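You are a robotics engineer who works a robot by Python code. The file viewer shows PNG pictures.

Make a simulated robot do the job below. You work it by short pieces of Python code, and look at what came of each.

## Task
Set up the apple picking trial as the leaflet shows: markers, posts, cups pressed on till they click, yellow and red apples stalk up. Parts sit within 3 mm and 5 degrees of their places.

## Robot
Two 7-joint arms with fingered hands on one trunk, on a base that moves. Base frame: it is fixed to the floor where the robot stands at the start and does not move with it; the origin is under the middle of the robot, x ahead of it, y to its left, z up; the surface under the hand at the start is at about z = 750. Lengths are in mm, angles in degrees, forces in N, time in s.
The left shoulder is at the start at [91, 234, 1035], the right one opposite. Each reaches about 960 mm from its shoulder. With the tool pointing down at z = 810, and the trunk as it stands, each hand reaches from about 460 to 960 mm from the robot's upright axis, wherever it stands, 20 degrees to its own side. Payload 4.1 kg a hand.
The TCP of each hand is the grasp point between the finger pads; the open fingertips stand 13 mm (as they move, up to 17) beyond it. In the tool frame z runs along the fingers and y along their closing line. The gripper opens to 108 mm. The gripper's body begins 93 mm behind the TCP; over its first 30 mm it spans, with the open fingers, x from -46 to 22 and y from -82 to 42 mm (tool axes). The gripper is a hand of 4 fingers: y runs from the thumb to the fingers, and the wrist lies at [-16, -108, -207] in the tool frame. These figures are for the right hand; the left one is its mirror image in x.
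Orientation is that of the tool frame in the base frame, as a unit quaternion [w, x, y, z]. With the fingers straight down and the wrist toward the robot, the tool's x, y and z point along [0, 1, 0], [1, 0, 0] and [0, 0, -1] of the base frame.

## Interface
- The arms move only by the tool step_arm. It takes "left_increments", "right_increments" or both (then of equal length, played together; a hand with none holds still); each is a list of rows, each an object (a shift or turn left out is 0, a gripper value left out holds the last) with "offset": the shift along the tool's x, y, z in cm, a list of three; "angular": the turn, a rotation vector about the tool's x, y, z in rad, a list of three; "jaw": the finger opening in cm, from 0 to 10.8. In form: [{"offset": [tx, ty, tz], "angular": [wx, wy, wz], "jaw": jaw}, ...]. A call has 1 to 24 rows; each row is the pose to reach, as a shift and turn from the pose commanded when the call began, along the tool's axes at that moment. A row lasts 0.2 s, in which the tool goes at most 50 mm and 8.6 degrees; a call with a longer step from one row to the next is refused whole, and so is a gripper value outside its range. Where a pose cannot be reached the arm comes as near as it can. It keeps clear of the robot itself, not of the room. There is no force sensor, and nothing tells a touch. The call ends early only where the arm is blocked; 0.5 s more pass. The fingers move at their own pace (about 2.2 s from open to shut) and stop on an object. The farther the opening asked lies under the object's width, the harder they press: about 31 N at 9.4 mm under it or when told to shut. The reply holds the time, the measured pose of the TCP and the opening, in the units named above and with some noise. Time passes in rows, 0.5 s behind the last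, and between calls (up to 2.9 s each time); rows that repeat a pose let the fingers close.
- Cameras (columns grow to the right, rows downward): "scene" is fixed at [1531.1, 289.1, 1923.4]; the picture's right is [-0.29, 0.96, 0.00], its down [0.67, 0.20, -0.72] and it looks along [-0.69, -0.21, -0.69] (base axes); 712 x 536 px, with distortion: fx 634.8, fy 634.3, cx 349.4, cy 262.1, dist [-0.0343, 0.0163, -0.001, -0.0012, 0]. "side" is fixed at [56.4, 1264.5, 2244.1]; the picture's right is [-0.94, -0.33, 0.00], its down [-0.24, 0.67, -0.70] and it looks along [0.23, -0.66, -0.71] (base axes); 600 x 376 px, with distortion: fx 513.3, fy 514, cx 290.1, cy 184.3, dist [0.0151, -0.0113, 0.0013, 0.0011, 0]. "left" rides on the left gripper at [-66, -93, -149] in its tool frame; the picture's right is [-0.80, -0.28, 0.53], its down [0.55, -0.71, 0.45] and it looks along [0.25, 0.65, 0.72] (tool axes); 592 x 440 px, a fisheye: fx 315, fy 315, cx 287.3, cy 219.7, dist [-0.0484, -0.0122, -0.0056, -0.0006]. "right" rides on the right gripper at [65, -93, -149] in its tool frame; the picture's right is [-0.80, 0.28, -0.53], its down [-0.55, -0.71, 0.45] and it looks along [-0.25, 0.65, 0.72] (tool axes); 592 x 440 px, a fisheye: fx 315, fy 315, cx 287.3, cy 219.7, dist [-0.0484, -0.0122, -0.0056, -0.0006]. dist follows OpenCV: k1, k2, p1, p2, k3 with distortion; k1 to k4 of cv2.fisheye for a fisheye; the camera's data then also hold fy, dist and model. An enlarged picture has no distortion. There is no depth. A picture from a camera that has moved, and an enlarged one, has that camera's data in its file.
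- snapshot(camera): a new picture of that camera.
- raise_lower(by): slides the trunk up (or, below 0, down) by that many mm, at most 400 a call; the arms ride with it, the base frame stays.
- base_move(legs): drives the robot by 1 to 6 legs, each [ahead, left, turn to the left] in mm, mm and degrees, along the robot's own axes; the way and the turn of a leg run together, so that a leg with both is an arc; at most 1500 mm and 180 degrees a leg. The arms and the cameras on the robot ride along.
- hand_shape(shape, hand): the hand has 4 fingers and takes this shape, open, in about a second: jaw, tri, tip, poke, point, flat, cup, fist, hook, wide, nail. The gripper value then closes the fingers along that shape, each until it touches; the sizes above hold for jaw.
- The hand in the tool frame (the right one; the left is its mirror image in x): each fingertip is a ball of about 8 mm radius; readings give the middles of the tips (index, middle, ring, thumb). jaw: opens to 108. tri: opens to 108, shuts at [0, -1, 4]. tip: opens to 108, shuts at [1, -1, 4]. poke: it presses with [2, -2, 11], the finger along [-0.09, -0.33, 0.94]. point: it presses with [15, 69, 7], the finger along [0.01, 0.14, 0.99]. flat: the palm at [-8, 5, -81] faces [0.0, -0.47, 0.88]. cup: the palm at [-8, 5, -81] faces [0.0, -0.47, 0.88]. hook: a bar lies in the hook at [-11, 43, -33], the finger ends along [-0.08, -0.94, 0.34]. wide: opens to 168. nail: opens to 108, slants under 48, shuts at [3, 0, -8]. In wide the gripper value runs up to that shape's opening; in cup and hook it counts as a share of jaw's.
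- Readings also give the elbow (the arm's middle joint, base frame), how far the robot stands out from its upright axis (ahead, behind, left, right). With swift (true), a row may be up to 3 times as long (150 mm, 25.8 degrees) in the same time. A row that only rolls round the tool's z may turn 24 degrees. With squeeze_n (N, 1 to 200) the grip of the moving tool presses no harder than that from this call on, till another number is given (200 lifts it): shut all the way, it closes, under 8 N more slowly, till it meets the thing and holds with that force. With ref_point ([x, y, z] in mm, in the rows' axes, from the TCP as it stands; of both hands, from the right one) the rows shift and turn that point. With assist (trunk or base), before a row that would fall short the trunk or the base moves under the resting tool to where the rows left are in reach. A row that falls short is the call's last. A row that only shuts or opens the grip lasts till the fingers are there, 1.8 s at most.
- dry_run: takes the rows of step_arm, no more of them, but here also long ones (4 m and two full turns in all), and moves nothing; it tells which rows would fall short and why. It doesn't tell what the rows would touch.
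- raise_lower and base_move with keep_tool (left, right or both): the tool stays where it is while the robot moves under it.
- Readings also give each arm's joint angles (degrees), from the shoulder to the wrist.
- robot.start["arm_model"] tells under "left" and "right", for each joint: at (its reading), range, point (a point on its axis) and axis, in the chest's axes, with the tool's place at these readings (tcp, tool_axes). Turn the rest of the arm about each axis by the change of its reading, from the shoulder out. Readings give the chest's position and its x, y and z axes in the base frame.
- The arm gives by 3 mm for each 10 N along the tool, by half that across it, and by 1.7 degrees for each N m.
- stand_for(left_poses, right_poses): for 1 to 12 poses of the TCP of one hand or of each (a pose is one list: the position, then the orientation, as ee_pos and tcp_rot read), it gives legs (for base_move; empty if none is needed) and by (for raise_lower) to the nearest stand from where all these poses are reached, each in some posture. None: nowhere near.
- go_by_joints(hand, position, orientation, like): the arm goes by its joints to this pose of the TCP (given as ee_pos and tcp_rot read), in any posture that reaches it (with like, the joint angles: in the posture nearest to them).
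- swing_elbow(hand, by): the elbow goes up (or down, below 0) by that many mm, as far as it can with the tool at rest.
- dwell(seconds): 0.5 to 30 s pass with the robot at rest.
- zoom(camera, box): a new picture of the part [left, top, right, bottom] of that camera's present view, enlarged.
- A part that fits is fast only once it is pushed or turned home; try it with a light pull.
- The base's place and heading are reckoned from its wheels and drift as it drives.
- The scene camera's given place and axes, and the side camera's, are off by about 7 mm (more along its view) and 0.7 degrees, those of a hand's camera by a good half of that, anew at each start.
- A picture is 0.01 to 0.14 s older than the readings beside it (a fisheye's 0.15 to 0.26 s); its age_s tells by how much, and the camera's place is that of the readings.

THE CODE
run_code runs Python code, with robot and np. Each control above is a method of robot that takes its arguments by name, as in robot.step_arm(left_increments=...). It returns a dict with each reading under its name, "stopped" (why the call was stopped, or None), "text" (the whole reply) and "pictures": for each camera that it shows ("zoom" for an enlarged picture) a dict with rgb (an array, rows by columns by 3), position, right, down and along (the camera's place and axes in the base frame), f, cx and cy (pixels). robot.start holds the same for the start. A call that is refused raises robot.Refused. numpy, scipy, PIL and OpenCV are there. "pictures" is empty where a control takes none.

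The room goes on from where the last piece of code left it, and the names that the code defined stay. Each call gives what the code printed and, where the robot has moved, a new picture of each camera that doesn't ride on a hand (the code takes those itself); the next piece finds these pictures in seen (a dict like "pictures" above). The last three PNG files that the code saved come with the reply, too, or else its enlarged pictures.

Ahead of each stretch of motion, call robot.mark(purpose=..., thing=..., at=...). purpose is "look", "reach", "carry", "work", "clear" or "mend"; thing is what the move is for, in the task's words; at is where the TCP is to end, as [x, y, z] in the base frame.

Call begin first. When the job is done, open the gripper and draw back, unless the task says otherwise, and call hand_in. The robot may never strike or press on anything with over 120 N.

Request:
begin()

```text
The code runs in /workdir/runs/start0.
clock: 0.0
left_ee_pos: [561.6, 54.9, 975.8]
left_tcp_rot: [-0.001, 0.707, 0.707, 0.0]
left_grip_width: 107.7
left_shape: jaw
left_fingertips: [[-9.1, 61.1, 3.3], [10.5, 61.6, 3.8], [28.0, 62.8, 0.5], [7.0, -60.8, 2.6]]
left_joint angles: [78.0, 40.5, -45.7, 129.6, 62.5, -115.5, 89.0]
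left_elbow: [447.8, 376.6, 1023.3]
right_ee_pos: [522.9, -450.4, 1078.3]
right_tcp_rot: [0.0, 0.707, 0.707, -0.001]
right_grip_width: 107.8
right_shape: jaw
right_fingertips: [[8.8, 60.6, 3.9], [-9.9, 62.5, 3.7], [-28.2, 61.9, 0.0], [-7.8, -61.4, 2.4]]
right_joint angles: [41.8, 87.3, 3.7, 119.5, 88.0, -99.2, 40.7]
right_elbow: [194.3, -604.2, 1059.6]
trunk travel left (down, up): [-525.0, 415.0]
robot x, y, heading: [0.3, 3.4, 0.0]
stands out: [644.0, 289.0, 448.0, 683.0]
chest position: [3.5, -1.9, 1018.9]
chest axes: [[1.0, 0.0, -0.0036], [0.0, 1.0, 0.0015], [0.0036, -0.0015, 1.0]]
at 0 s; pictures: scene, side
```

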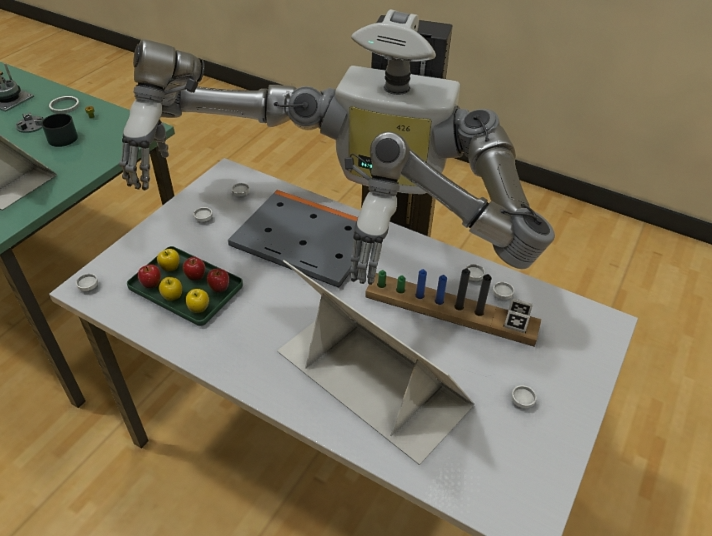

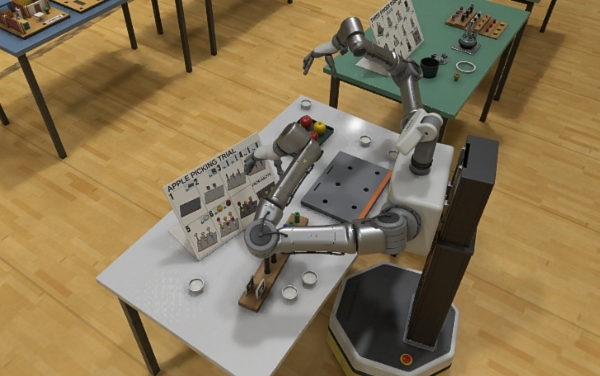

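```python
from PIL import Image
import cv2
def save(p,name,scale=1):
    im=Image.fromarray(p['rgb'] if isinstance(p,dict) else p)
    if scale!=1: im=im.resize((int(im.width*scale),int(im.height*scale)),Image.LANCZOS)
    im.save(name)
z=robot.zoom(camera='side',box=[155,125,290,265]); print(z['text']); 
print({k:(v if k!='rgb' else v.shape) for k,v in z['pictures']['zoom'].items()})
save(z['pictures']['zoom'],'a.png')
l=robot.snapshot(camera='left'); save(l['pictures']['left'],'b.png',1.5)
r=robot.snapshot(camera='right'); save(r['pictures']['right'],'c.png',1.5)
print({k:(v if k!='rgb' else v.shape) for k,v in l['pictures']['left'].items()})
print(robot.start.keys()); print(robot.start['arm_model'])
```

```text
2.69 times; it has an f, cx and cy of its own
{'position': array([  56.4, 1264.5, 2244.1]), 'right': array([-0.9427, -0.3337,  0.    ]), 'down': array([-0.2383,  0.6732, -0.7   ]), 'along': array([ 0.2336, -0.6599, -0.7141]), 'f': 1382.8, 'cx': 482.0, 'cy': 159.6, 'age_s': 0.081, 'rgb': (377, 600, 3)}
{'position': array([ 469.9,  -10.5, 1124.1]), 'right': array([-0.283 , -0.7971, -0.5334]), 'down': array([-0.7056,  0.5496, -0.4472]), 'along': array([ 0.6497,  0.2498, -0.718 ]), 'f': 315.0, 'cx': 287.3, 'cy': 219.7, 'fy': 315.0, 'dist': array([-0.0484, -0.0122, -0.0056, -0.0006]), 'model': 'fisheye', 'age_s': 0.198, 'rgb': (440, 592, 3)}
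dict_keys(['stopped', 'text', 'clock', 'left_ee_pos', 'left_tcp_rot', 'left_grip_width', 'left_shape', 'left_fingertips', 'left_joint angles', 'left_elbow', 'right_ee_pos', 'right_tcp_rot', 'right_grip_width', 'right_shape', 'right_fingertips', 'right_joint angles', 'right_elbow', 'trunk travel left (down, up)', 'robot x, y, heading', 'stands out', 'chest position', 'chest axes', 'pictures', 'arm_model'])
{'left': {'at': [77.98, 40.5, -45.67, 129.57, 62.52, -115.46, 89.01], 'range': [[-66.0, 170.0], [-23.0, 147.0], [-147.0, 147.0], [2.0, 144.0], [-164.0, 164.0], [-115.0, 115.0], [-172.0, 172.0]], 'point': [[66.3, 167.1, 0.3], [87.5, 235.7, 16.7], [190.7, 285.6, 9.5], [444.8, 376.4, 5.3], [448.9, 275.4, 49.2], [445.1, 74.0, 167.8], [478.5, 74.0, 124.1]], 'axis': [[0.0011, -0.9558, -0.2941], [0.2049, -0.2877, 0.9356], [-0.8985, -0.4345, 0.0631], [0.1248, -0.3906, -0.9121], [0.2478, 0.9024, -0.3525], [-0.7948, -0.0187, -0.6066], [-0.6067, 0.0007, 0.7949]], 'slides': [False, False, False, False, False, False, False], 'tcp': [554.6, 57.6, -38.4], 'tool_axes': [[-0.0008, 1.0, -0.0015], [1.0, 0.0008, 0.0061], [0.0061, -0.0015, -1.0]]}, 'right': {'at': [41.8, 87.28, 3.72, 119.54, 87.96, -99.19, 40.7], 'range': [[-66.0, 170.0], [-23.0, 147.0], [-147.0, 147.0], [2.0, 144.0], [-164.0, 164.0], [-115.0, 115.0], [-172.0, 172.0]], 'point': [[66.3, -164.2, 0.8], [80.8, -236.1, 6.2], [106.8, -347.9, 10.5], [189.7, -602.8, 42.3], [259.4, -558.4, 115.3], [405.0, -463.0, 271.3], [438.4, -463.0, 227.6]], 'axis': [[-0.0011, -0.9549, 0.2969], [-0.7432, -0.1979, -0.6391], [0.2268, -0.9732, 0.0376], [-0.6763, -0.1296, 0.7252], [0.498, 0.645, 0.5797], [0.5184, -0.7573, 0.3972], [0.6068, -0.0016, -0.7949]], 'slides': [False, False, False, False, False, False, False], 'tcp': [514.5, -447.2, 65.0],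 'tool_axes': [[0.0, 1.0, -0.0021], [1.0, 0.0, 0.0062], [0.0062, -0.0021, -1.0]]}}
at 0 s; pictures: a.png, b.png, c.png
```

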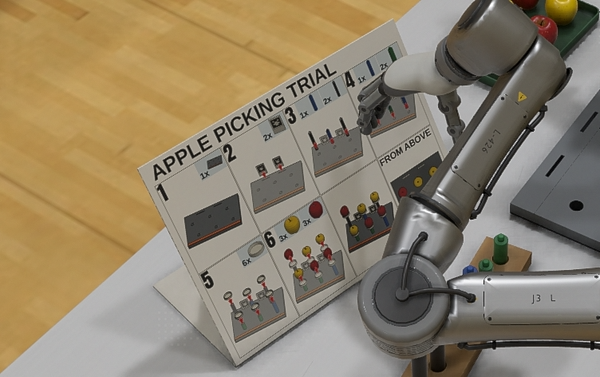

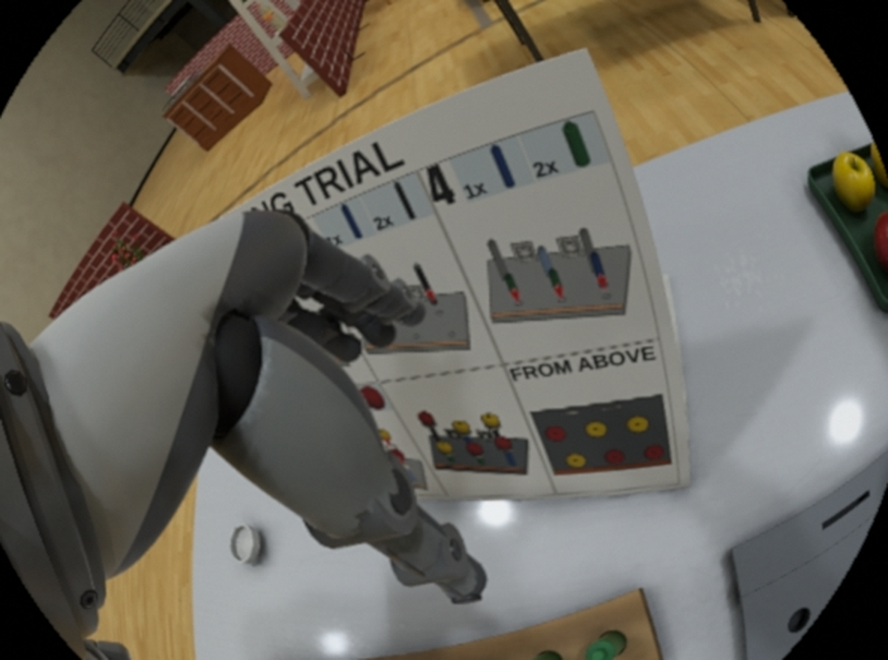

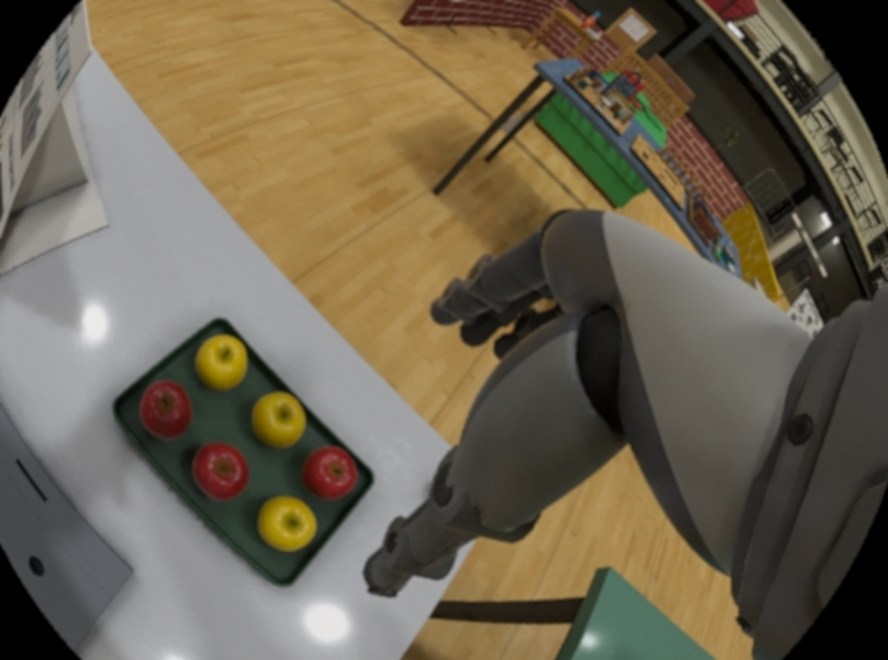

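```python
def zm(cam,box,name,scale=1):
    z=robot.zoom(camera=cam,box=box); p=z['pictures']['zoom']; save(p,name,scale); print(z['text'], p['rgb'].shape); return p
zm('side',[160,160,235,215],'a.png',1.6)
zm('side',[175,195,250,255],'b.png',1.6)
zm('side',[205,135,280,195],'c.png',1.6)
```

```text
6.86 times; it has an f, cx and cy of its own (377, 600, 3)
6.28 times; it has an f, cx and cy of its own (377, 600, 3)
6.28 times; it has an f, cx and cy of its own (377, 600, 3)
at 0 s; pictures: a.png, b.png, c.png
```

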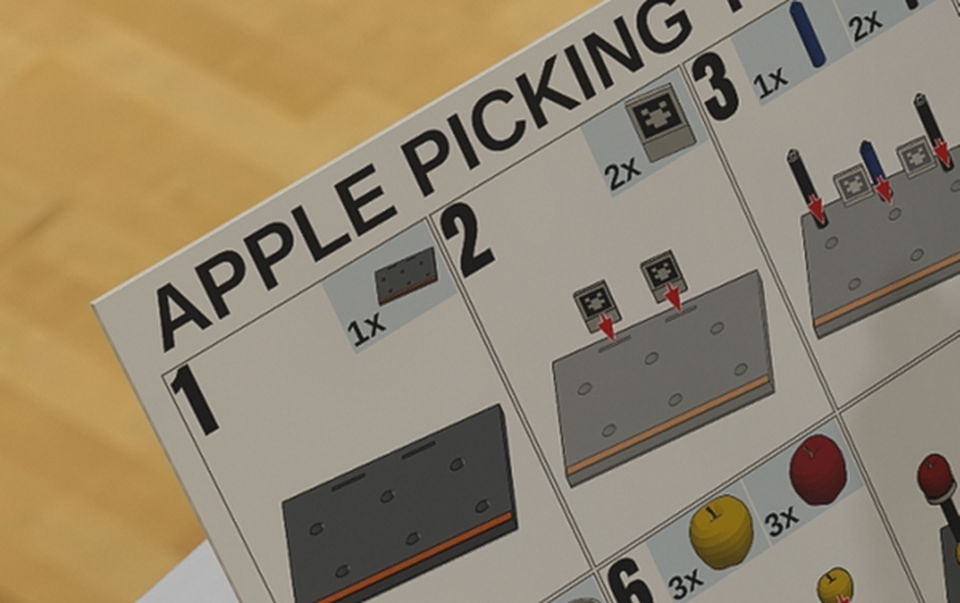

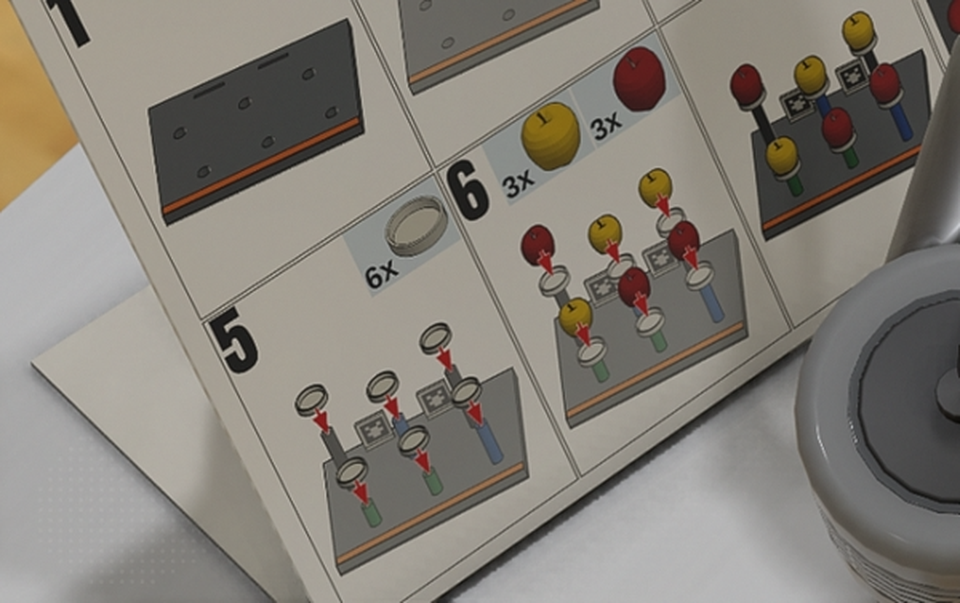

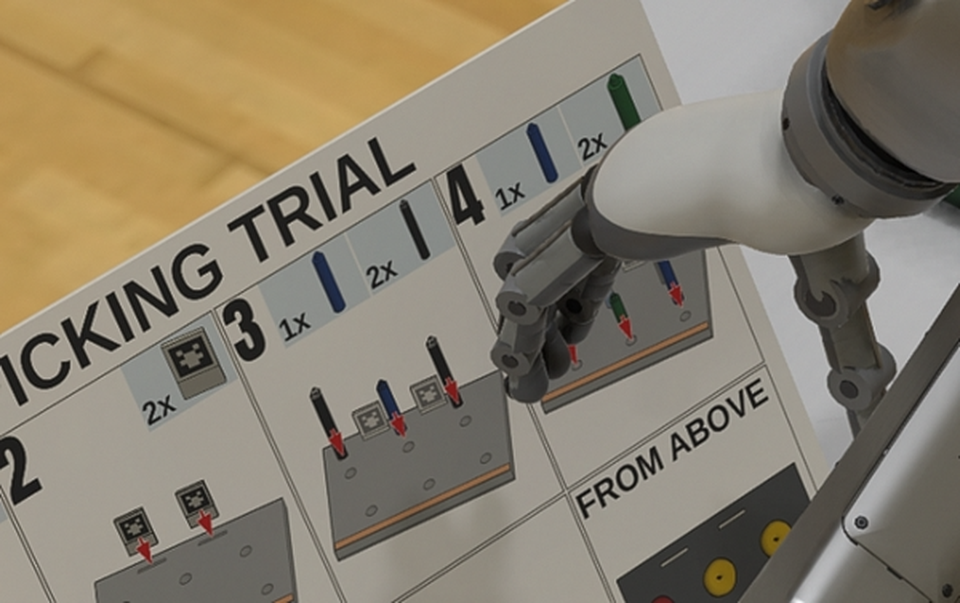

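```python
zm('left',[285,65,435,220],'a.png',1.6)
zm('left',[265,225,465,335],'b.png',1.6)
zm('left',[200,100,335,250],'c.png',1.6)
```

```text
3.09 times; it has an f, cx and cy of its own (592, 592, 3)
2.45 times; it has an f, cx and cy of its own (592, 592, 3)
3.64 times; it has an f, cx and cy of its own (592, 592, 3)
at 0 s; pictures: a.png, b.png, c.png
```

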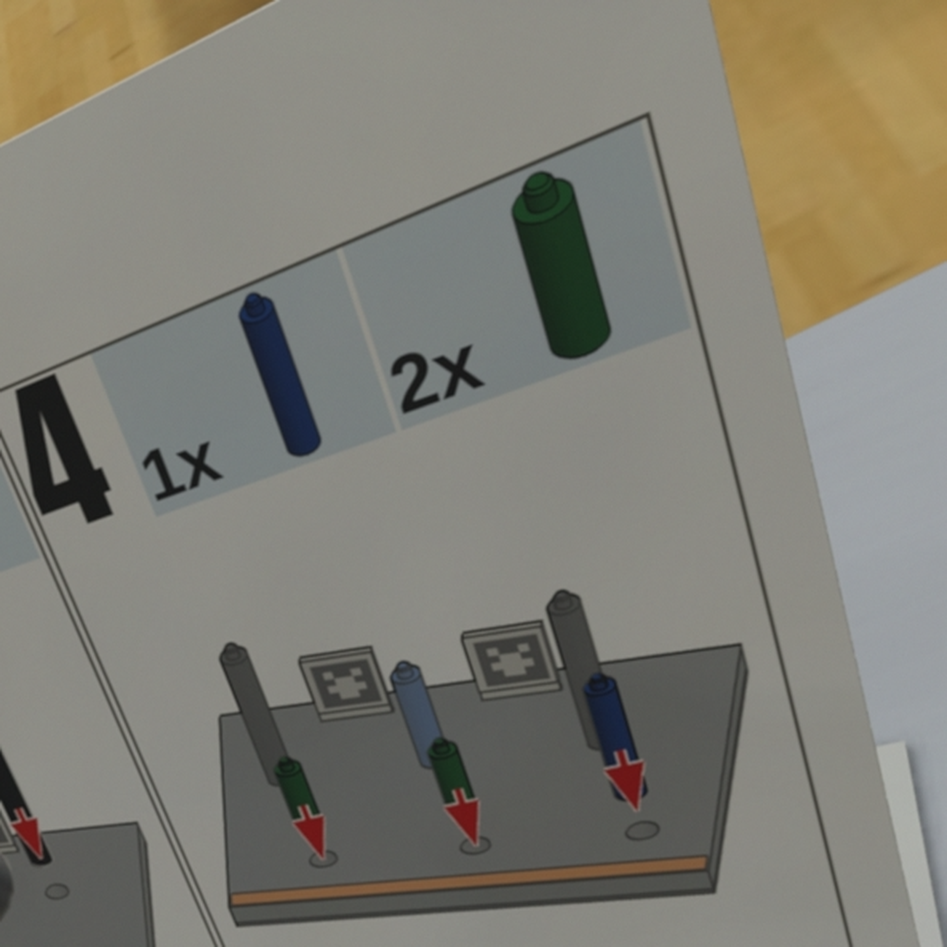

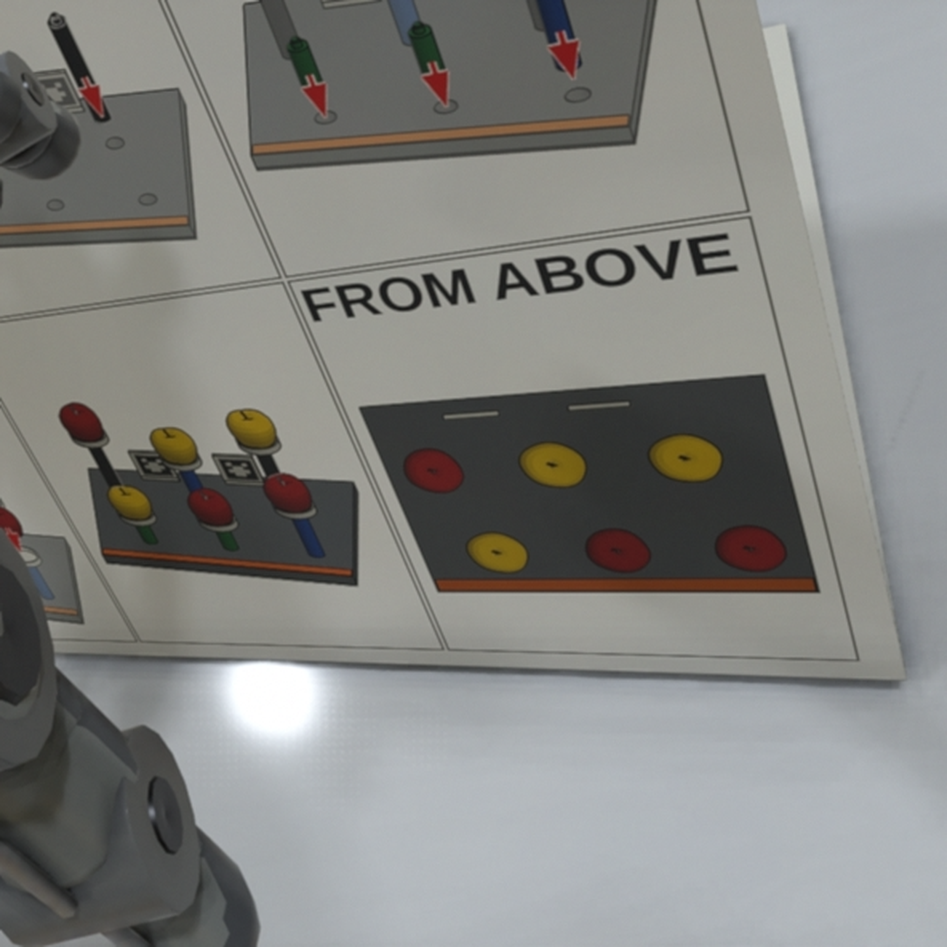

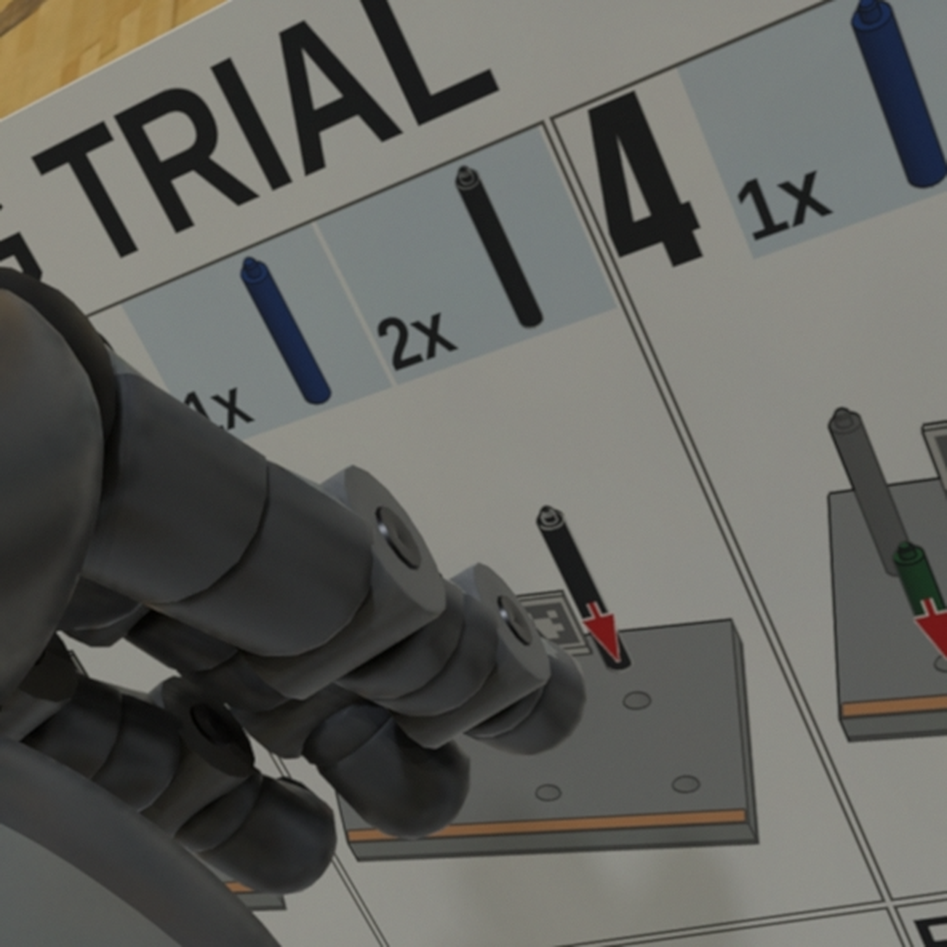

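```python
zb=zm('scene',[220,175,380,295],'a.png',1.4)
zr=zm('scene',[355,245,555,355],'b.png',1.4)
zt=zm('scene',[60,170,270,330],'c.png',1.4)
```

```text
4.44 times; it has an f, cx and cy of its own (539, 712, 3)
3.54 times; it has an f, cx and cy of its own (539, 712, 3)
3.34 times; it has an f, cx and cy of its own (539, 712, 3)
at 0 s; pictures: a.png, b.png, c.png
```

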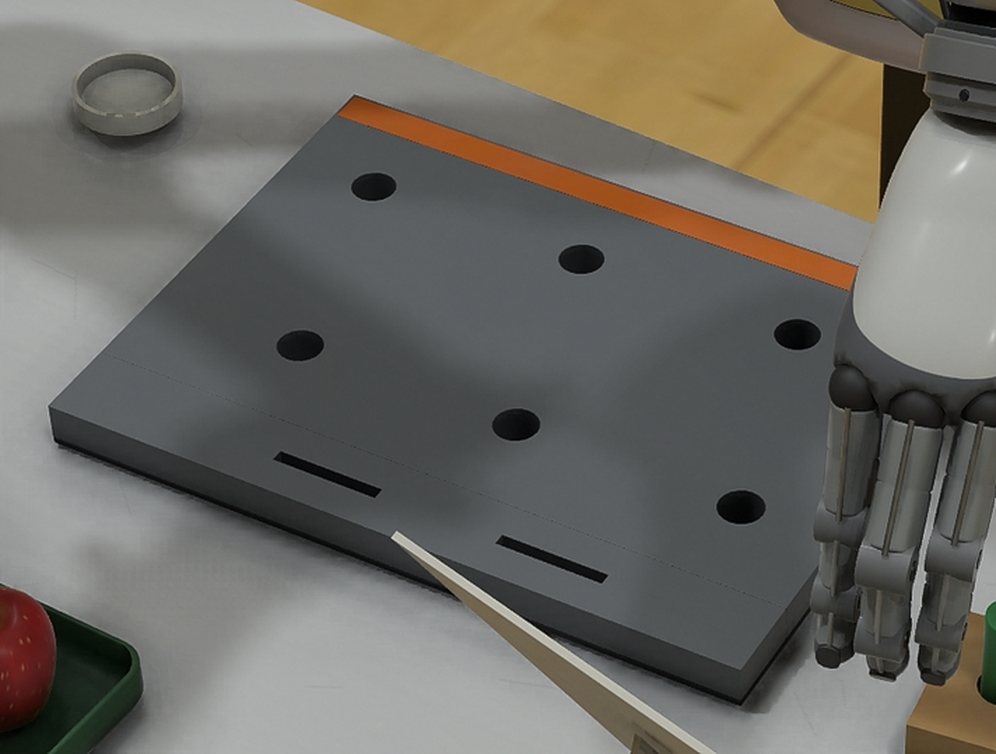

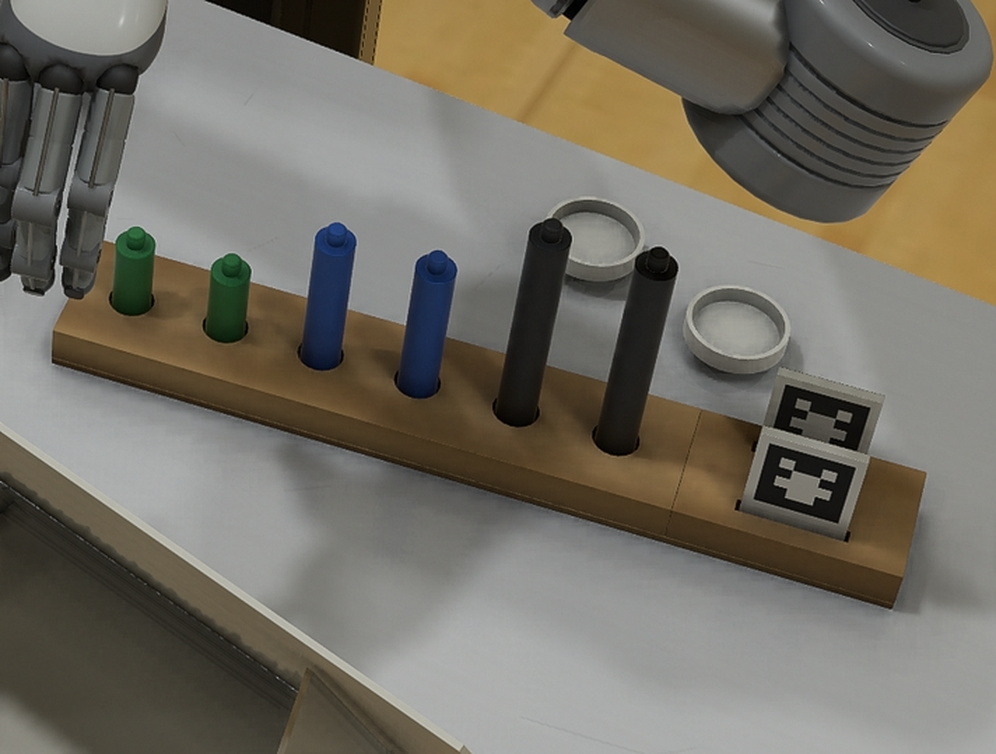

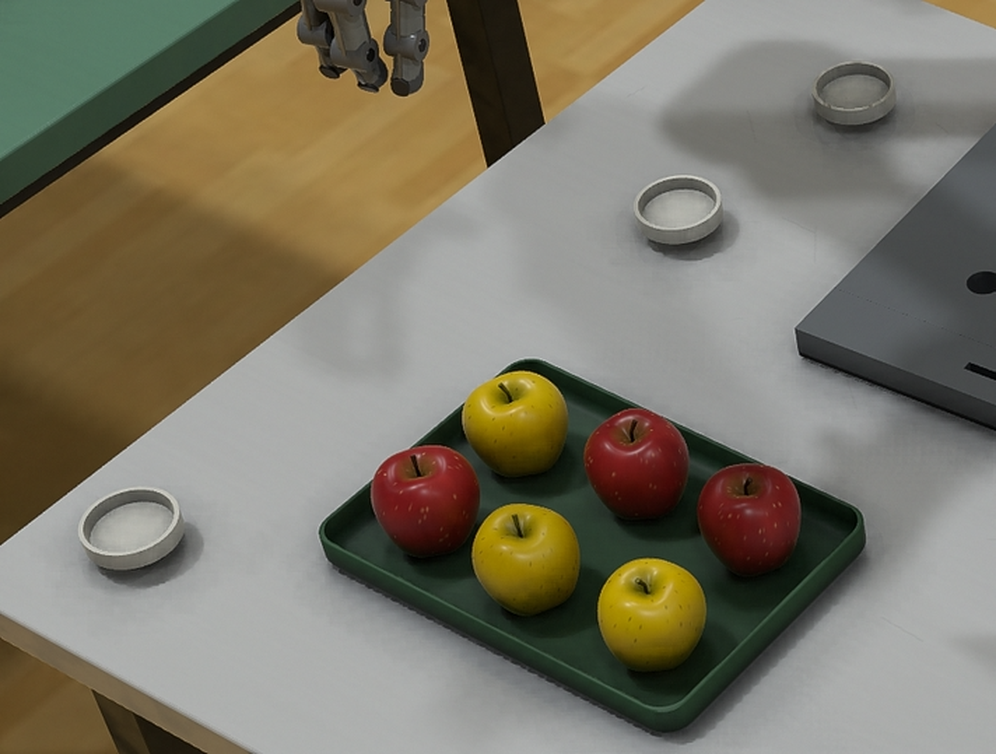

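```python
zm('side',[230,245,330,320],'a.png',1.6)
zm('scene',[485,275,555,345],'b.png',1.4)
zm('side',[290,140,410,230],'c.png',1.6)
```

```text
5.04 times; it has an f, cx and cy of its own (377, 600, 3)
7.64 times; it has an f, cx and cy of its own (539, 712, 3)
4.19 times; it has an f, cx and cy of its own (377, 600, 3)
at 0 s; pictures: a.png, b.png, c.png
```

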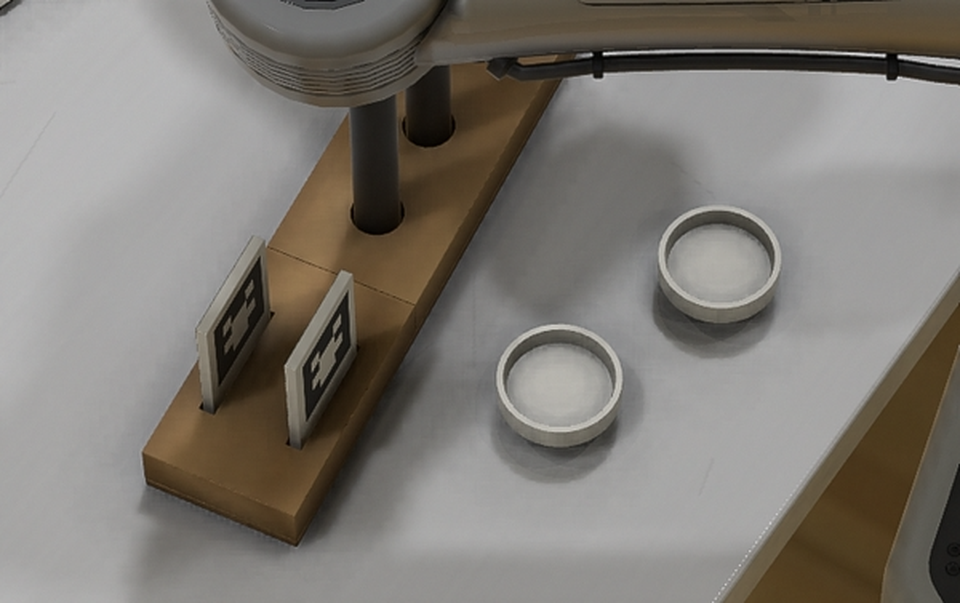

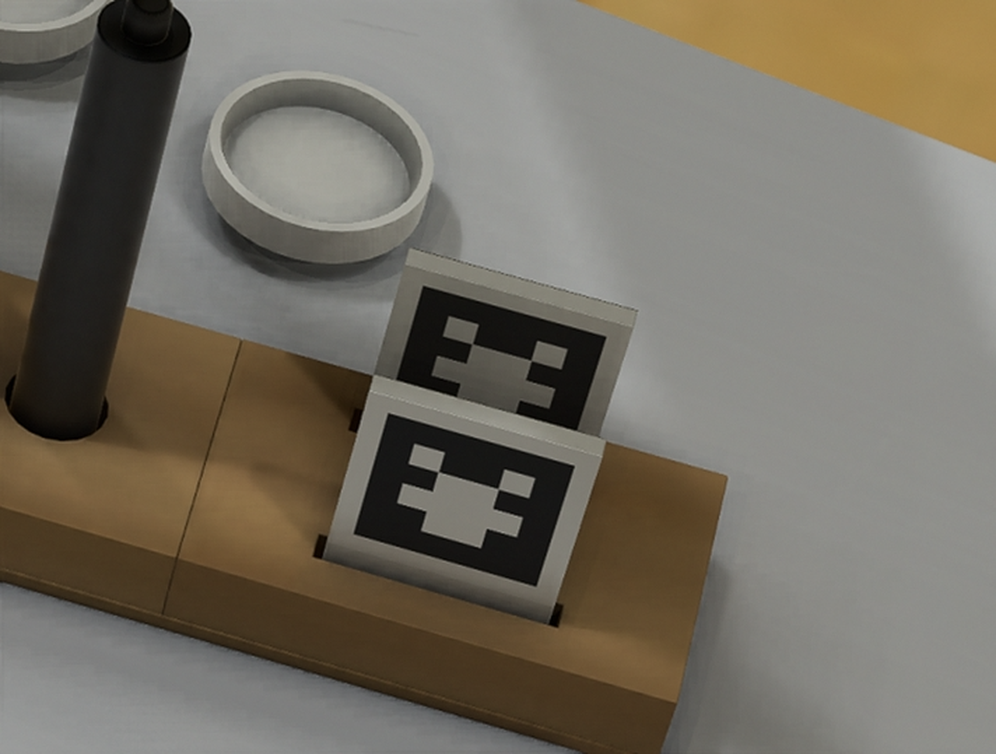

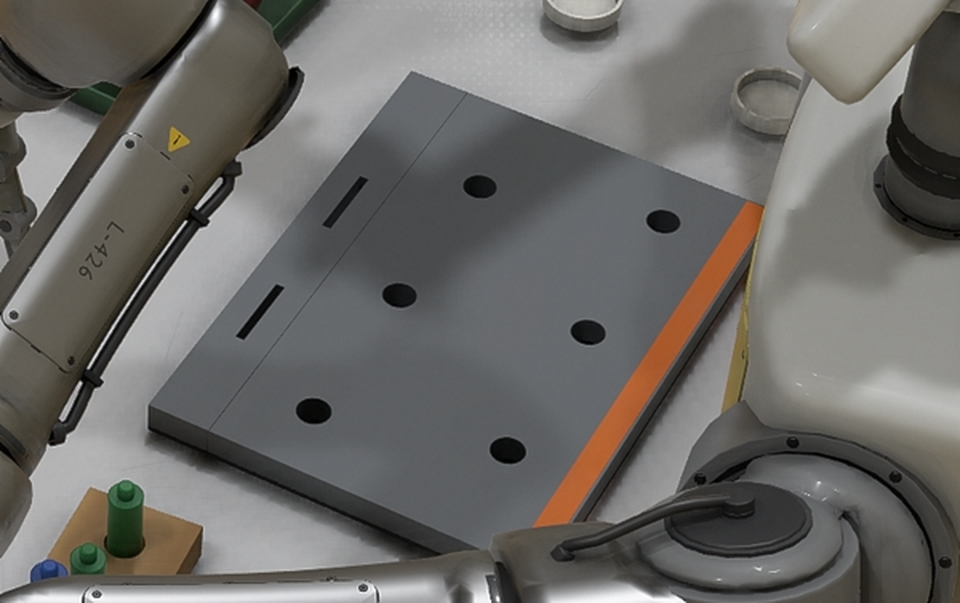

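```python
from scipy.spatial.transform import Rotation as Rot, Slerp
from scipy.optimize import least_squares
from scipy import ndimage as ndi
from PIL import ImageDraw
np.set_printoptions(precision=2,suppress=True,linewidth=160)
def cam_R(p): return np.stack([p['right'],p['down'],p['along']],1).astype(float)
def ray0(p,u,v):
    x=(u-p['cx'])/p['f']; y=(v-p['cy'])/p.get('fy',p['f'])
    if p.get('model')=='fisheye':
        K=np.array([[p['f'],0,p['cx']],[0,p.get('fy',p['f']),p['cy']],[0,0,1.]])
        x,y=cv2.fisheye.undistortPoints(np.array([[[u,v]]],float),K,np.array(p['dist'],float))[0,0]
    elif 'dist' in p:
        K=np.array([[p['f'],0,p['cx']],[0,p.get('fy',p['f']),p['cy']],[0,0,1.]])
        x,y=cv2.undistortPoints(np.array([[[u,v]]],float),K,np.array(p['dist'],float))[0,0]
    d=cam_R(p)@np.array([x,y,1.]); return np.array(p['position'],float), d/np.linalg.norm(d)
def tri(rays):
    A=np.zeros((3,3)); b=np.zeros(3)
    for o,d in rays:
        M=np.eye(3)-np.outer(d,d); A+=M; b+=M@o
    X=np.linalg.solve(A,b)
    return X,[float(np.linalg.norm(np.cross(X-o,d))) for o,d in rays]
def onz(r,z):
    o,d=r; return o+d*(z-o[2])/d[2]
def Z(cam,box):
    p=robot.zoom(camera=cam,box=[int(round(b)) for b in box])['pictures']['zoom']; p=dict(p); p['cam']=cam; return p
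def blobs(p,thr,amin=60,amax=5000):
    g=p['rgb'].astype(float).mean(2)
    lab,n=ndi.label(g<thr); out=[]
    for i in range(1,n+1):
        m=lab==i; a=m.sum()
        if amin<a<amax:
            ys,xs=np.nonzero(m); out.append((round(xs.mean(),1),round(ys.mean(),1),int(a),int(np.ptp(xs)),int(np.ptp(ys))))
    return out
sb=Z('scene',[220,175,380,295]); db=Z('side',[290,140,410,230])
print(blobs(sb,40)); print(blobs(db,45))
for k in ['scene','side']: print({a:b for a,b in robot.start['pictures'][k].items() if a!='rgb'})
print({a:b for a,b in sb.items() if a!='rgb'})
save(sb,'a.png'); save(db,'b.png')
```

```text
[(np.float64(692.2), np.float64(10.1), 481, 40, 19), (np.float64(697.3), np.float64(21.3), 136, 32, 9), (np.float64(642.5), np.float64(82.3), 1811, 35, 100), (np.float64(688.8), np.float64(58.0), 226, 45, 12), (np.float64(694.0), np.float64(87.8), 305, 40, 15), (np.float64(99.3), np.float64(96.7), 86, 30, 10), (np.float64(266.8), np.float64(133.1), 485, 31, 18), (np.float64(415.3), np.float64(184.9), 518, 31, 20), (np.float64(569.5), np.float64(238.7), 560, 33, 21), (np.float64(214.2), np.float64(246.6), 571, 33, 21), (np.float64(647.4), np.float64(295.1), 2419, 118, 106), (np.float64(368.4), np.float64(303.2), 604, 33, 22), (np.float64(184.9), np.float64(368.7), 1845, 286, 115), (np.float64(233.8), np.float64(338.8), 567, 76, 32), (np.float64(529.3), np.float64(362.3), 648, 34, 23), (np.float64(394.3), np.float64(399.4), 562, 78, 33), (np.float64(605.8), np.float64(406.6), 339, 19, 43), (np.float64(663.9), np.float64(424.2), 137, 10, 26), (np.float64(648.3), np.float64(453.5), 119, 5, 51), (np.float64(600.7), np.float64(456.8), 603, 31, 51), (np.float64(44.7), np.float64(492.0), 4870, 94, 105), (np.float64(490.0), np.float64(472.6), 1304, 204, 70), (np.float64(663.4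), np.float64(476.9), 247, 19, 29), (np.float64(75.4), np.float64(512.6), 1090, 60, 61), (np.float64(630.8), np.float64(481.3), 72, 17, 7), (np.float64(705.9), np.float64(491.3), 221, 13, 24)]
[(np.float64(103.2), np.float64(35.7), 582, 55, 60), (np.float64(160.9), np.float64(3.9), 81, 16, 10), (np.float64(183.5), np.float64(12.9), 337, 28, 29), (np.float64(16.6), np.float64(44.2), 385, 40, 34), (np.float64(171.5), np.float64(66.8), 410, 34, 50), (np.float64(67.0), np.float64(55.1), 103, 17, 9), (np.float64(52.3), np.float64(62.2), 326, 45, 17), (np.float64(576.1), np.float64(99.9), 1347, 45, 64), (np.float64(89.9), np.float64(182.9), 1793, 120, 178), (np.float64(215.3), np.float64(126.1), 201, 27, 32), (np.float64(299.5), np.float64(116.3), 230, 19, 13), (np.float64(573.3), np.float64(135.9), 683, 50, 36), (np.float64(414.0), np.float64(138.1), 229, 20, 14), (np.float64(415.5), np.float64(247.3), 518, 104, 160), (np.float64(249.2), np.float64(184.1), 250, 20, 14), (np.float64(162.1), np.float64(194.5), 206, 28, 33), (np.float64(367.0), np.float64(207.5), 248, 20, 15), (np.float64(195.6), np.float64(256.6), 279, 21, 15), (np.float64(173.9), np.float64(301.8), 1464, 183, 94), (np.float64(8.0), np.float64(281.1), 194, 15, 21), (np.float64(316.9), np.float64(281.4), 286, 22, 15), (np.float64(552.4), np.float64(317.2), 488, 107, 94), (np.float64(458.8), np.float64(294.2), 180, 34, 18), (np.float64(426.6), np.float64(329.3), 1278, 160, 38), (np.float64(77.6), np.float64(333.8), 594, 25, 31), (np.float64(540.0), np.float64(360.3), 185, 6, 38), (np.float64(454.9), np.float64(362.4), 371, 120, 29), (np.float64(317.1), np.float64(364.9), 222, 15, 25)]
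{'position': array([1531.1,  289.1, 1923.4]), 'right': array([-0.29,  0.96,  0.  ]), 'down': array([ 0.67,  0.2 , -0.72]), 'along': array([-0.69, -0.21, -0.69]), 'f': 634.8, 'cx': 349.4, 'cy': 262.1, 'fy': 634.3, 'dist': array([-0.03,  0.02, -0.  , -0.  ,  0.  ]), 'model': 'radial', 'age_s': 0.063}
{'position': array([  56.4, 1264.5, 2244.1]), 'right': array([-0.94, -0.33,  0.  ]), 'down': array([-0.24,  0.67, -0.7 ]), 'along': array([ 0.23, -0.66, -0.71]), 'f': 513.3, 'cx': 290.1, 'cy': 184.3, 'fy': 514.0, 'dist': array([ 0.02, -0.01,  0.  ,  0.  ,  0.  ]), 'model': 'radial', 'age_s': 0.081}
{'position': array([1531.1,  289.1, 1923.4]), 'right': array([-0.29,  0.96,  0.  ]), 'down': array([ 0.67,  0.2 , -0.72]), 'along': array([-0.69, -0.21, -0.69]), 'f': 2821.5, 'cx': 575.6, 'cy': 389.8, 'age_s': 0.063, 'cam': 'scene'}
at 0 s; pictures: a.png, b.png
```

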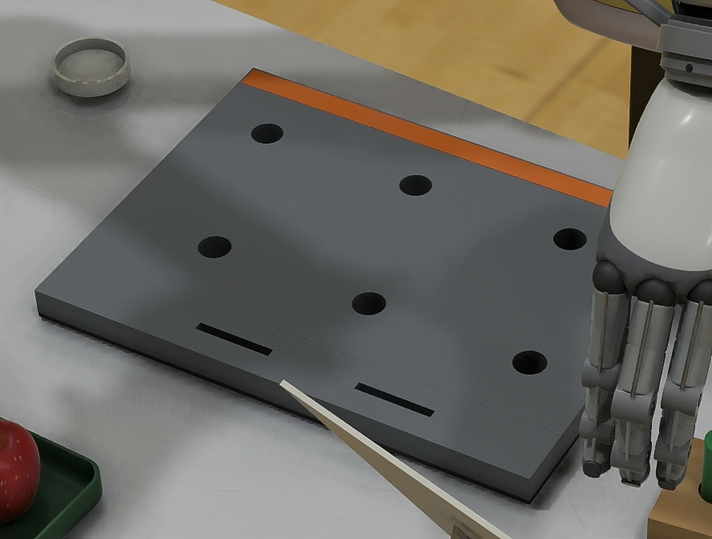

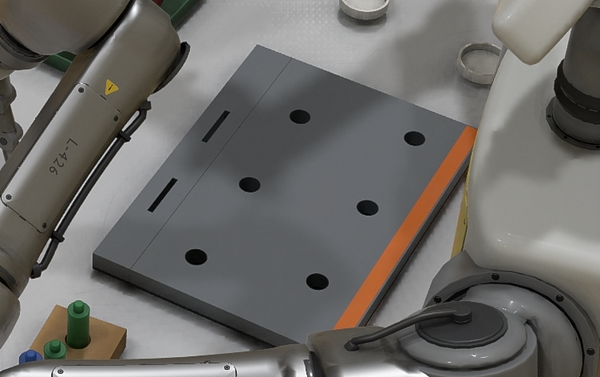

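```python
S={'FR':(266.8,133.1),'FM':(415.3,184.9),'FL':(569.5,238.7),'BR':(214.2,246.6),'BM':(368.4,303.2),'BL':(529.3,362.3),'sR':(233.8,338.8),'sL':(394.3,399.4)}
D={'FR':(414.0,138.1),'FM':(367.0,207.5),'FL':(316.9,281.4),'BR':(299.5,116.3),'BM':(249.2,184.1),'BL':(195.6,256.6),'sR':(215.3,126.1),'sL':(162.1,194.5)}
for k in S:
    X,e=tri([ray0(sb,*S[k]),ray0(db,*D[k])]); print(k,X,np.round(e,1), onz(ray0(sb,*S[k]),772), onz(ray0(db,*D[k]),772))
s0=robot.start['pictures']['scene']; d0=robot.start['pictures']['side']
for n,uv in dict(c1=(240,188),c2=(203,213),c3=(87,281),c4=(475,271),c5=(504,289),c6=(524,395)).items(): print(n,onz(ray0(s0,*uv),772))
for n,uv in dict(t1=(224,159),t2=(50,295),t3=(636,319),lf1=(279,350),lf2=(419,463),lf3=(474,404)).items(): print(n,onz(ray0(s0,*uv),750))
for n,uv in dict(g1=(131,301),g2=(226,328),b1=(321,356),b2=(418,384),k1=(516,412),k2=(617,441),m1=(793,521)).items(): print(n,onz(ray0(zr,uv[0]/1.4,uv[1]/1.4),772))
for n,uv in dict(y1=(515,424),r1=(636,463),r2=(749,518),r3=(426,500),y2=(526,558),y3=(652,613)).items(): print(n,onz(ray0(zt,uv[0]/1.4,uv[1]/1.4),780))
print(tri([ray0(s0,283,261),ray0(d0,260,132)]), tri([ray0(s0,474,404),ray0(d0,163,186)]))
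```

```text
FR [ 221.17 -306.85  760.89] [13.9 13.9] [ 219.17 -315.39  772.  ] [ 222.78 -275.93  772.  ]
FM [ 242.28 -197.57  760.81] [13.6 13.6] [ 240.8  -206.11  772.  ] [ 243.9  -168.55  772.  ]
FL [263.36 -88.58 760.74] [13.5 13.5] [262.34 -97.29 772.  ] [265.04 -61.34 772.  ]
BR [ 335.98 -297.18  762.18] [13.4 13.4] [ 333.   -305.95  772.  ] [ 336.36 -268.45  772.  ]
BM [ 357.17 -188.04  762.26] [13.2 13.2] [ 354.54 -196.78  772.  ] [ 357.67 -161.25  772.  ]
BL [378.26 -78.92 762.16] [13. 13.] [376.09 -87.73 772.  ] [378.88 -53.78 772.  ]
sR [ 411.05 -254.2   762.97] [13.2 13.2] [ 407.6  -263.16  772.  ] [ 410.92 -227.26  772.  ]
sL [ 432.15 -145.01  763.15] [12.8 12.8] [ 428.98 -153.9   772.  ] [ 432.21 -120.13  772.  ]
c1 [ 180.97 -457.24  772.  ]
c2 [ 318.43 -510.65  772.  ]
c3 [ 649.64 -673.04  772.  ]
c4 [328.94 264.88 772.  ]
c5 [371.9  344.54 772.  ]
c6 [676.9  424.53 772.  ]
t1 [  29.66 -582.71  750.  ]
t2 [ 703.55 -753.52  750.  ]
t3 [358.8  669.85 750.  ]
lf1 [ 698.33 -133.07  750.  ]
lf2 [885.35 240.73 750.  ]
lf3 [714.91 325.15 750.  ]
g1 [446.51  46.45 772.  ]
g2 [450.96  97.05 772.  ]
b1 [456.01 146.93 772.  ]
b2 [460.68 196.91 772.  ]
k1 [465.13 246.49 772.  ]
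k2 [469.73 296.73 772.  ]
m1 [496.08 384.17 772.  ]
y1 [ 527.56 -506.56  780.  ]
r1 [ 536.14 -428.11  780.  ]
r2 [ 556.79 -350.67  780.  ]
r3 [ 594.75 -523.85  780.  ]
y2 [ 618.04 -451.15  780.  ]
y3 [ 634.62 -369.22  780.  ]
(array([ 661.28, -113.71, 1002.15]), [6.262453425007674, 6.262453425007644]) (array([ 871.79,  296.32, 1003.04]), [26.48562504402181, 26.48562504402177])
at 0 s; pictures: none, as the robot has not moved
```

```python
AM=robot.start['arm_model']
def fk_chest(h,q,allj=False):
    m=AM[h]; R=np.eye(3); t=np.zeros(3); pts=[]; axs=[]
    for i in range(7):
        a=np.array(m['axis'][i]); a=a/np.linalg.norm(a); p=np.array(m['point'][i])
        pts.append(R@p+t); axs.append(R@a)
        Ri=Rot.from_rotvec(a*np.radians(q[i]-m['at'][i])).as_matrix()
        t=t+R@(p-Ri@p); R=R@Ri
    P=R@np.array(m['tcp'])+t; T=R@np.array(m['tool_axes']).T
    return (P,T,np.array(pts),np.array(axs)) if allj else (P,T)
for h in ['left','right']:
    P,T,pts,axs=fk_chest(h,AM[h]['at'],True); print(h,P,pts,sep='\n')
    # shoulder centre, wrist centre
    print(tri([(pts[i],axs[i]) for i in range(3)]), tri([(pts[i],axs[i]) for i in range(4,7)]))
for uv in [(10,3),(200,75),(500,170),(700,235)]: print('wall',onz(ray0(s0,*uv),0))
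for uv in [(175,130),(0,250)]: print('green table',onz(ray0(s0,*uv),750))
for uv in [(330,340),(400,264),(458,310),(345,278)]: print('base',onz(ray0(d0,*uv),250))
save(Z('scene',[340,215,400,295]),'a.png',1.3); save(Z('side',[295,40,355,85]),'b.png',1.5); save(Z('scene',[105,120,185,200]),'c.png',1.3)
```

```text
left
[554.6  57.6 -38.4]
[[ 66.3 167.1   0.3]
 [ 87.5 235.7  16.7]
 [190.7 285.6   9.5]
 [444.8 376.4   5.3]
 [448.9 275.4  49.2]
 [445.1  74.  167.8]
 [478.5  74.  124.1]]
(array([ 77.3 , 233.09,  18.18]), [11.315882096337125, 10.63183287668041, 2.2332186833464784]) (array([419.2 ,  73.42, 148.08]), [32.5966333425064, 0.04368494244928547, 32.596613204166054])
right
[ 514.5 -447.2   65. ]
[[  66.3 -164.2    0.8]
 [  80.8 -236.1    6.2]
 [ 106.8 -347.9   10.5]
 [ 189.7 -602.8   42.3]
 [ 259.4 -558.4  115.3]
 [ 405.  -463.   271.3]
 [ 438.4 -463.   227.6]]
(array([  75.56, -232.24,   11.06]), [13.977880703002414, 8.121702526827377, 6.5616619206993]) (array([ 388.1 , -438.27,  258.37]), [32.57936325989917, 0.04248186900117006, 32.579387854737355])
wall [-2363.09 -3604.23     0.  ]
wall [-1727.81 -1676.09     0.  ]
wall [-1250.94   260.48     0.  ]
wall [-1011.6   1211.91     0.  ]
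green table [ -79.24 -815.55  750.  ]
green table [ 599.35 -988.67  750.  ]
base [247.29 225.24 250.  ]
base [  45.13 -255.99  250.  ]
base [-240.1   -98.74  250.  ]
base [268.7  -93.37 250.  ]
at 0 s; pictures: a.png, b.png, c.png
```

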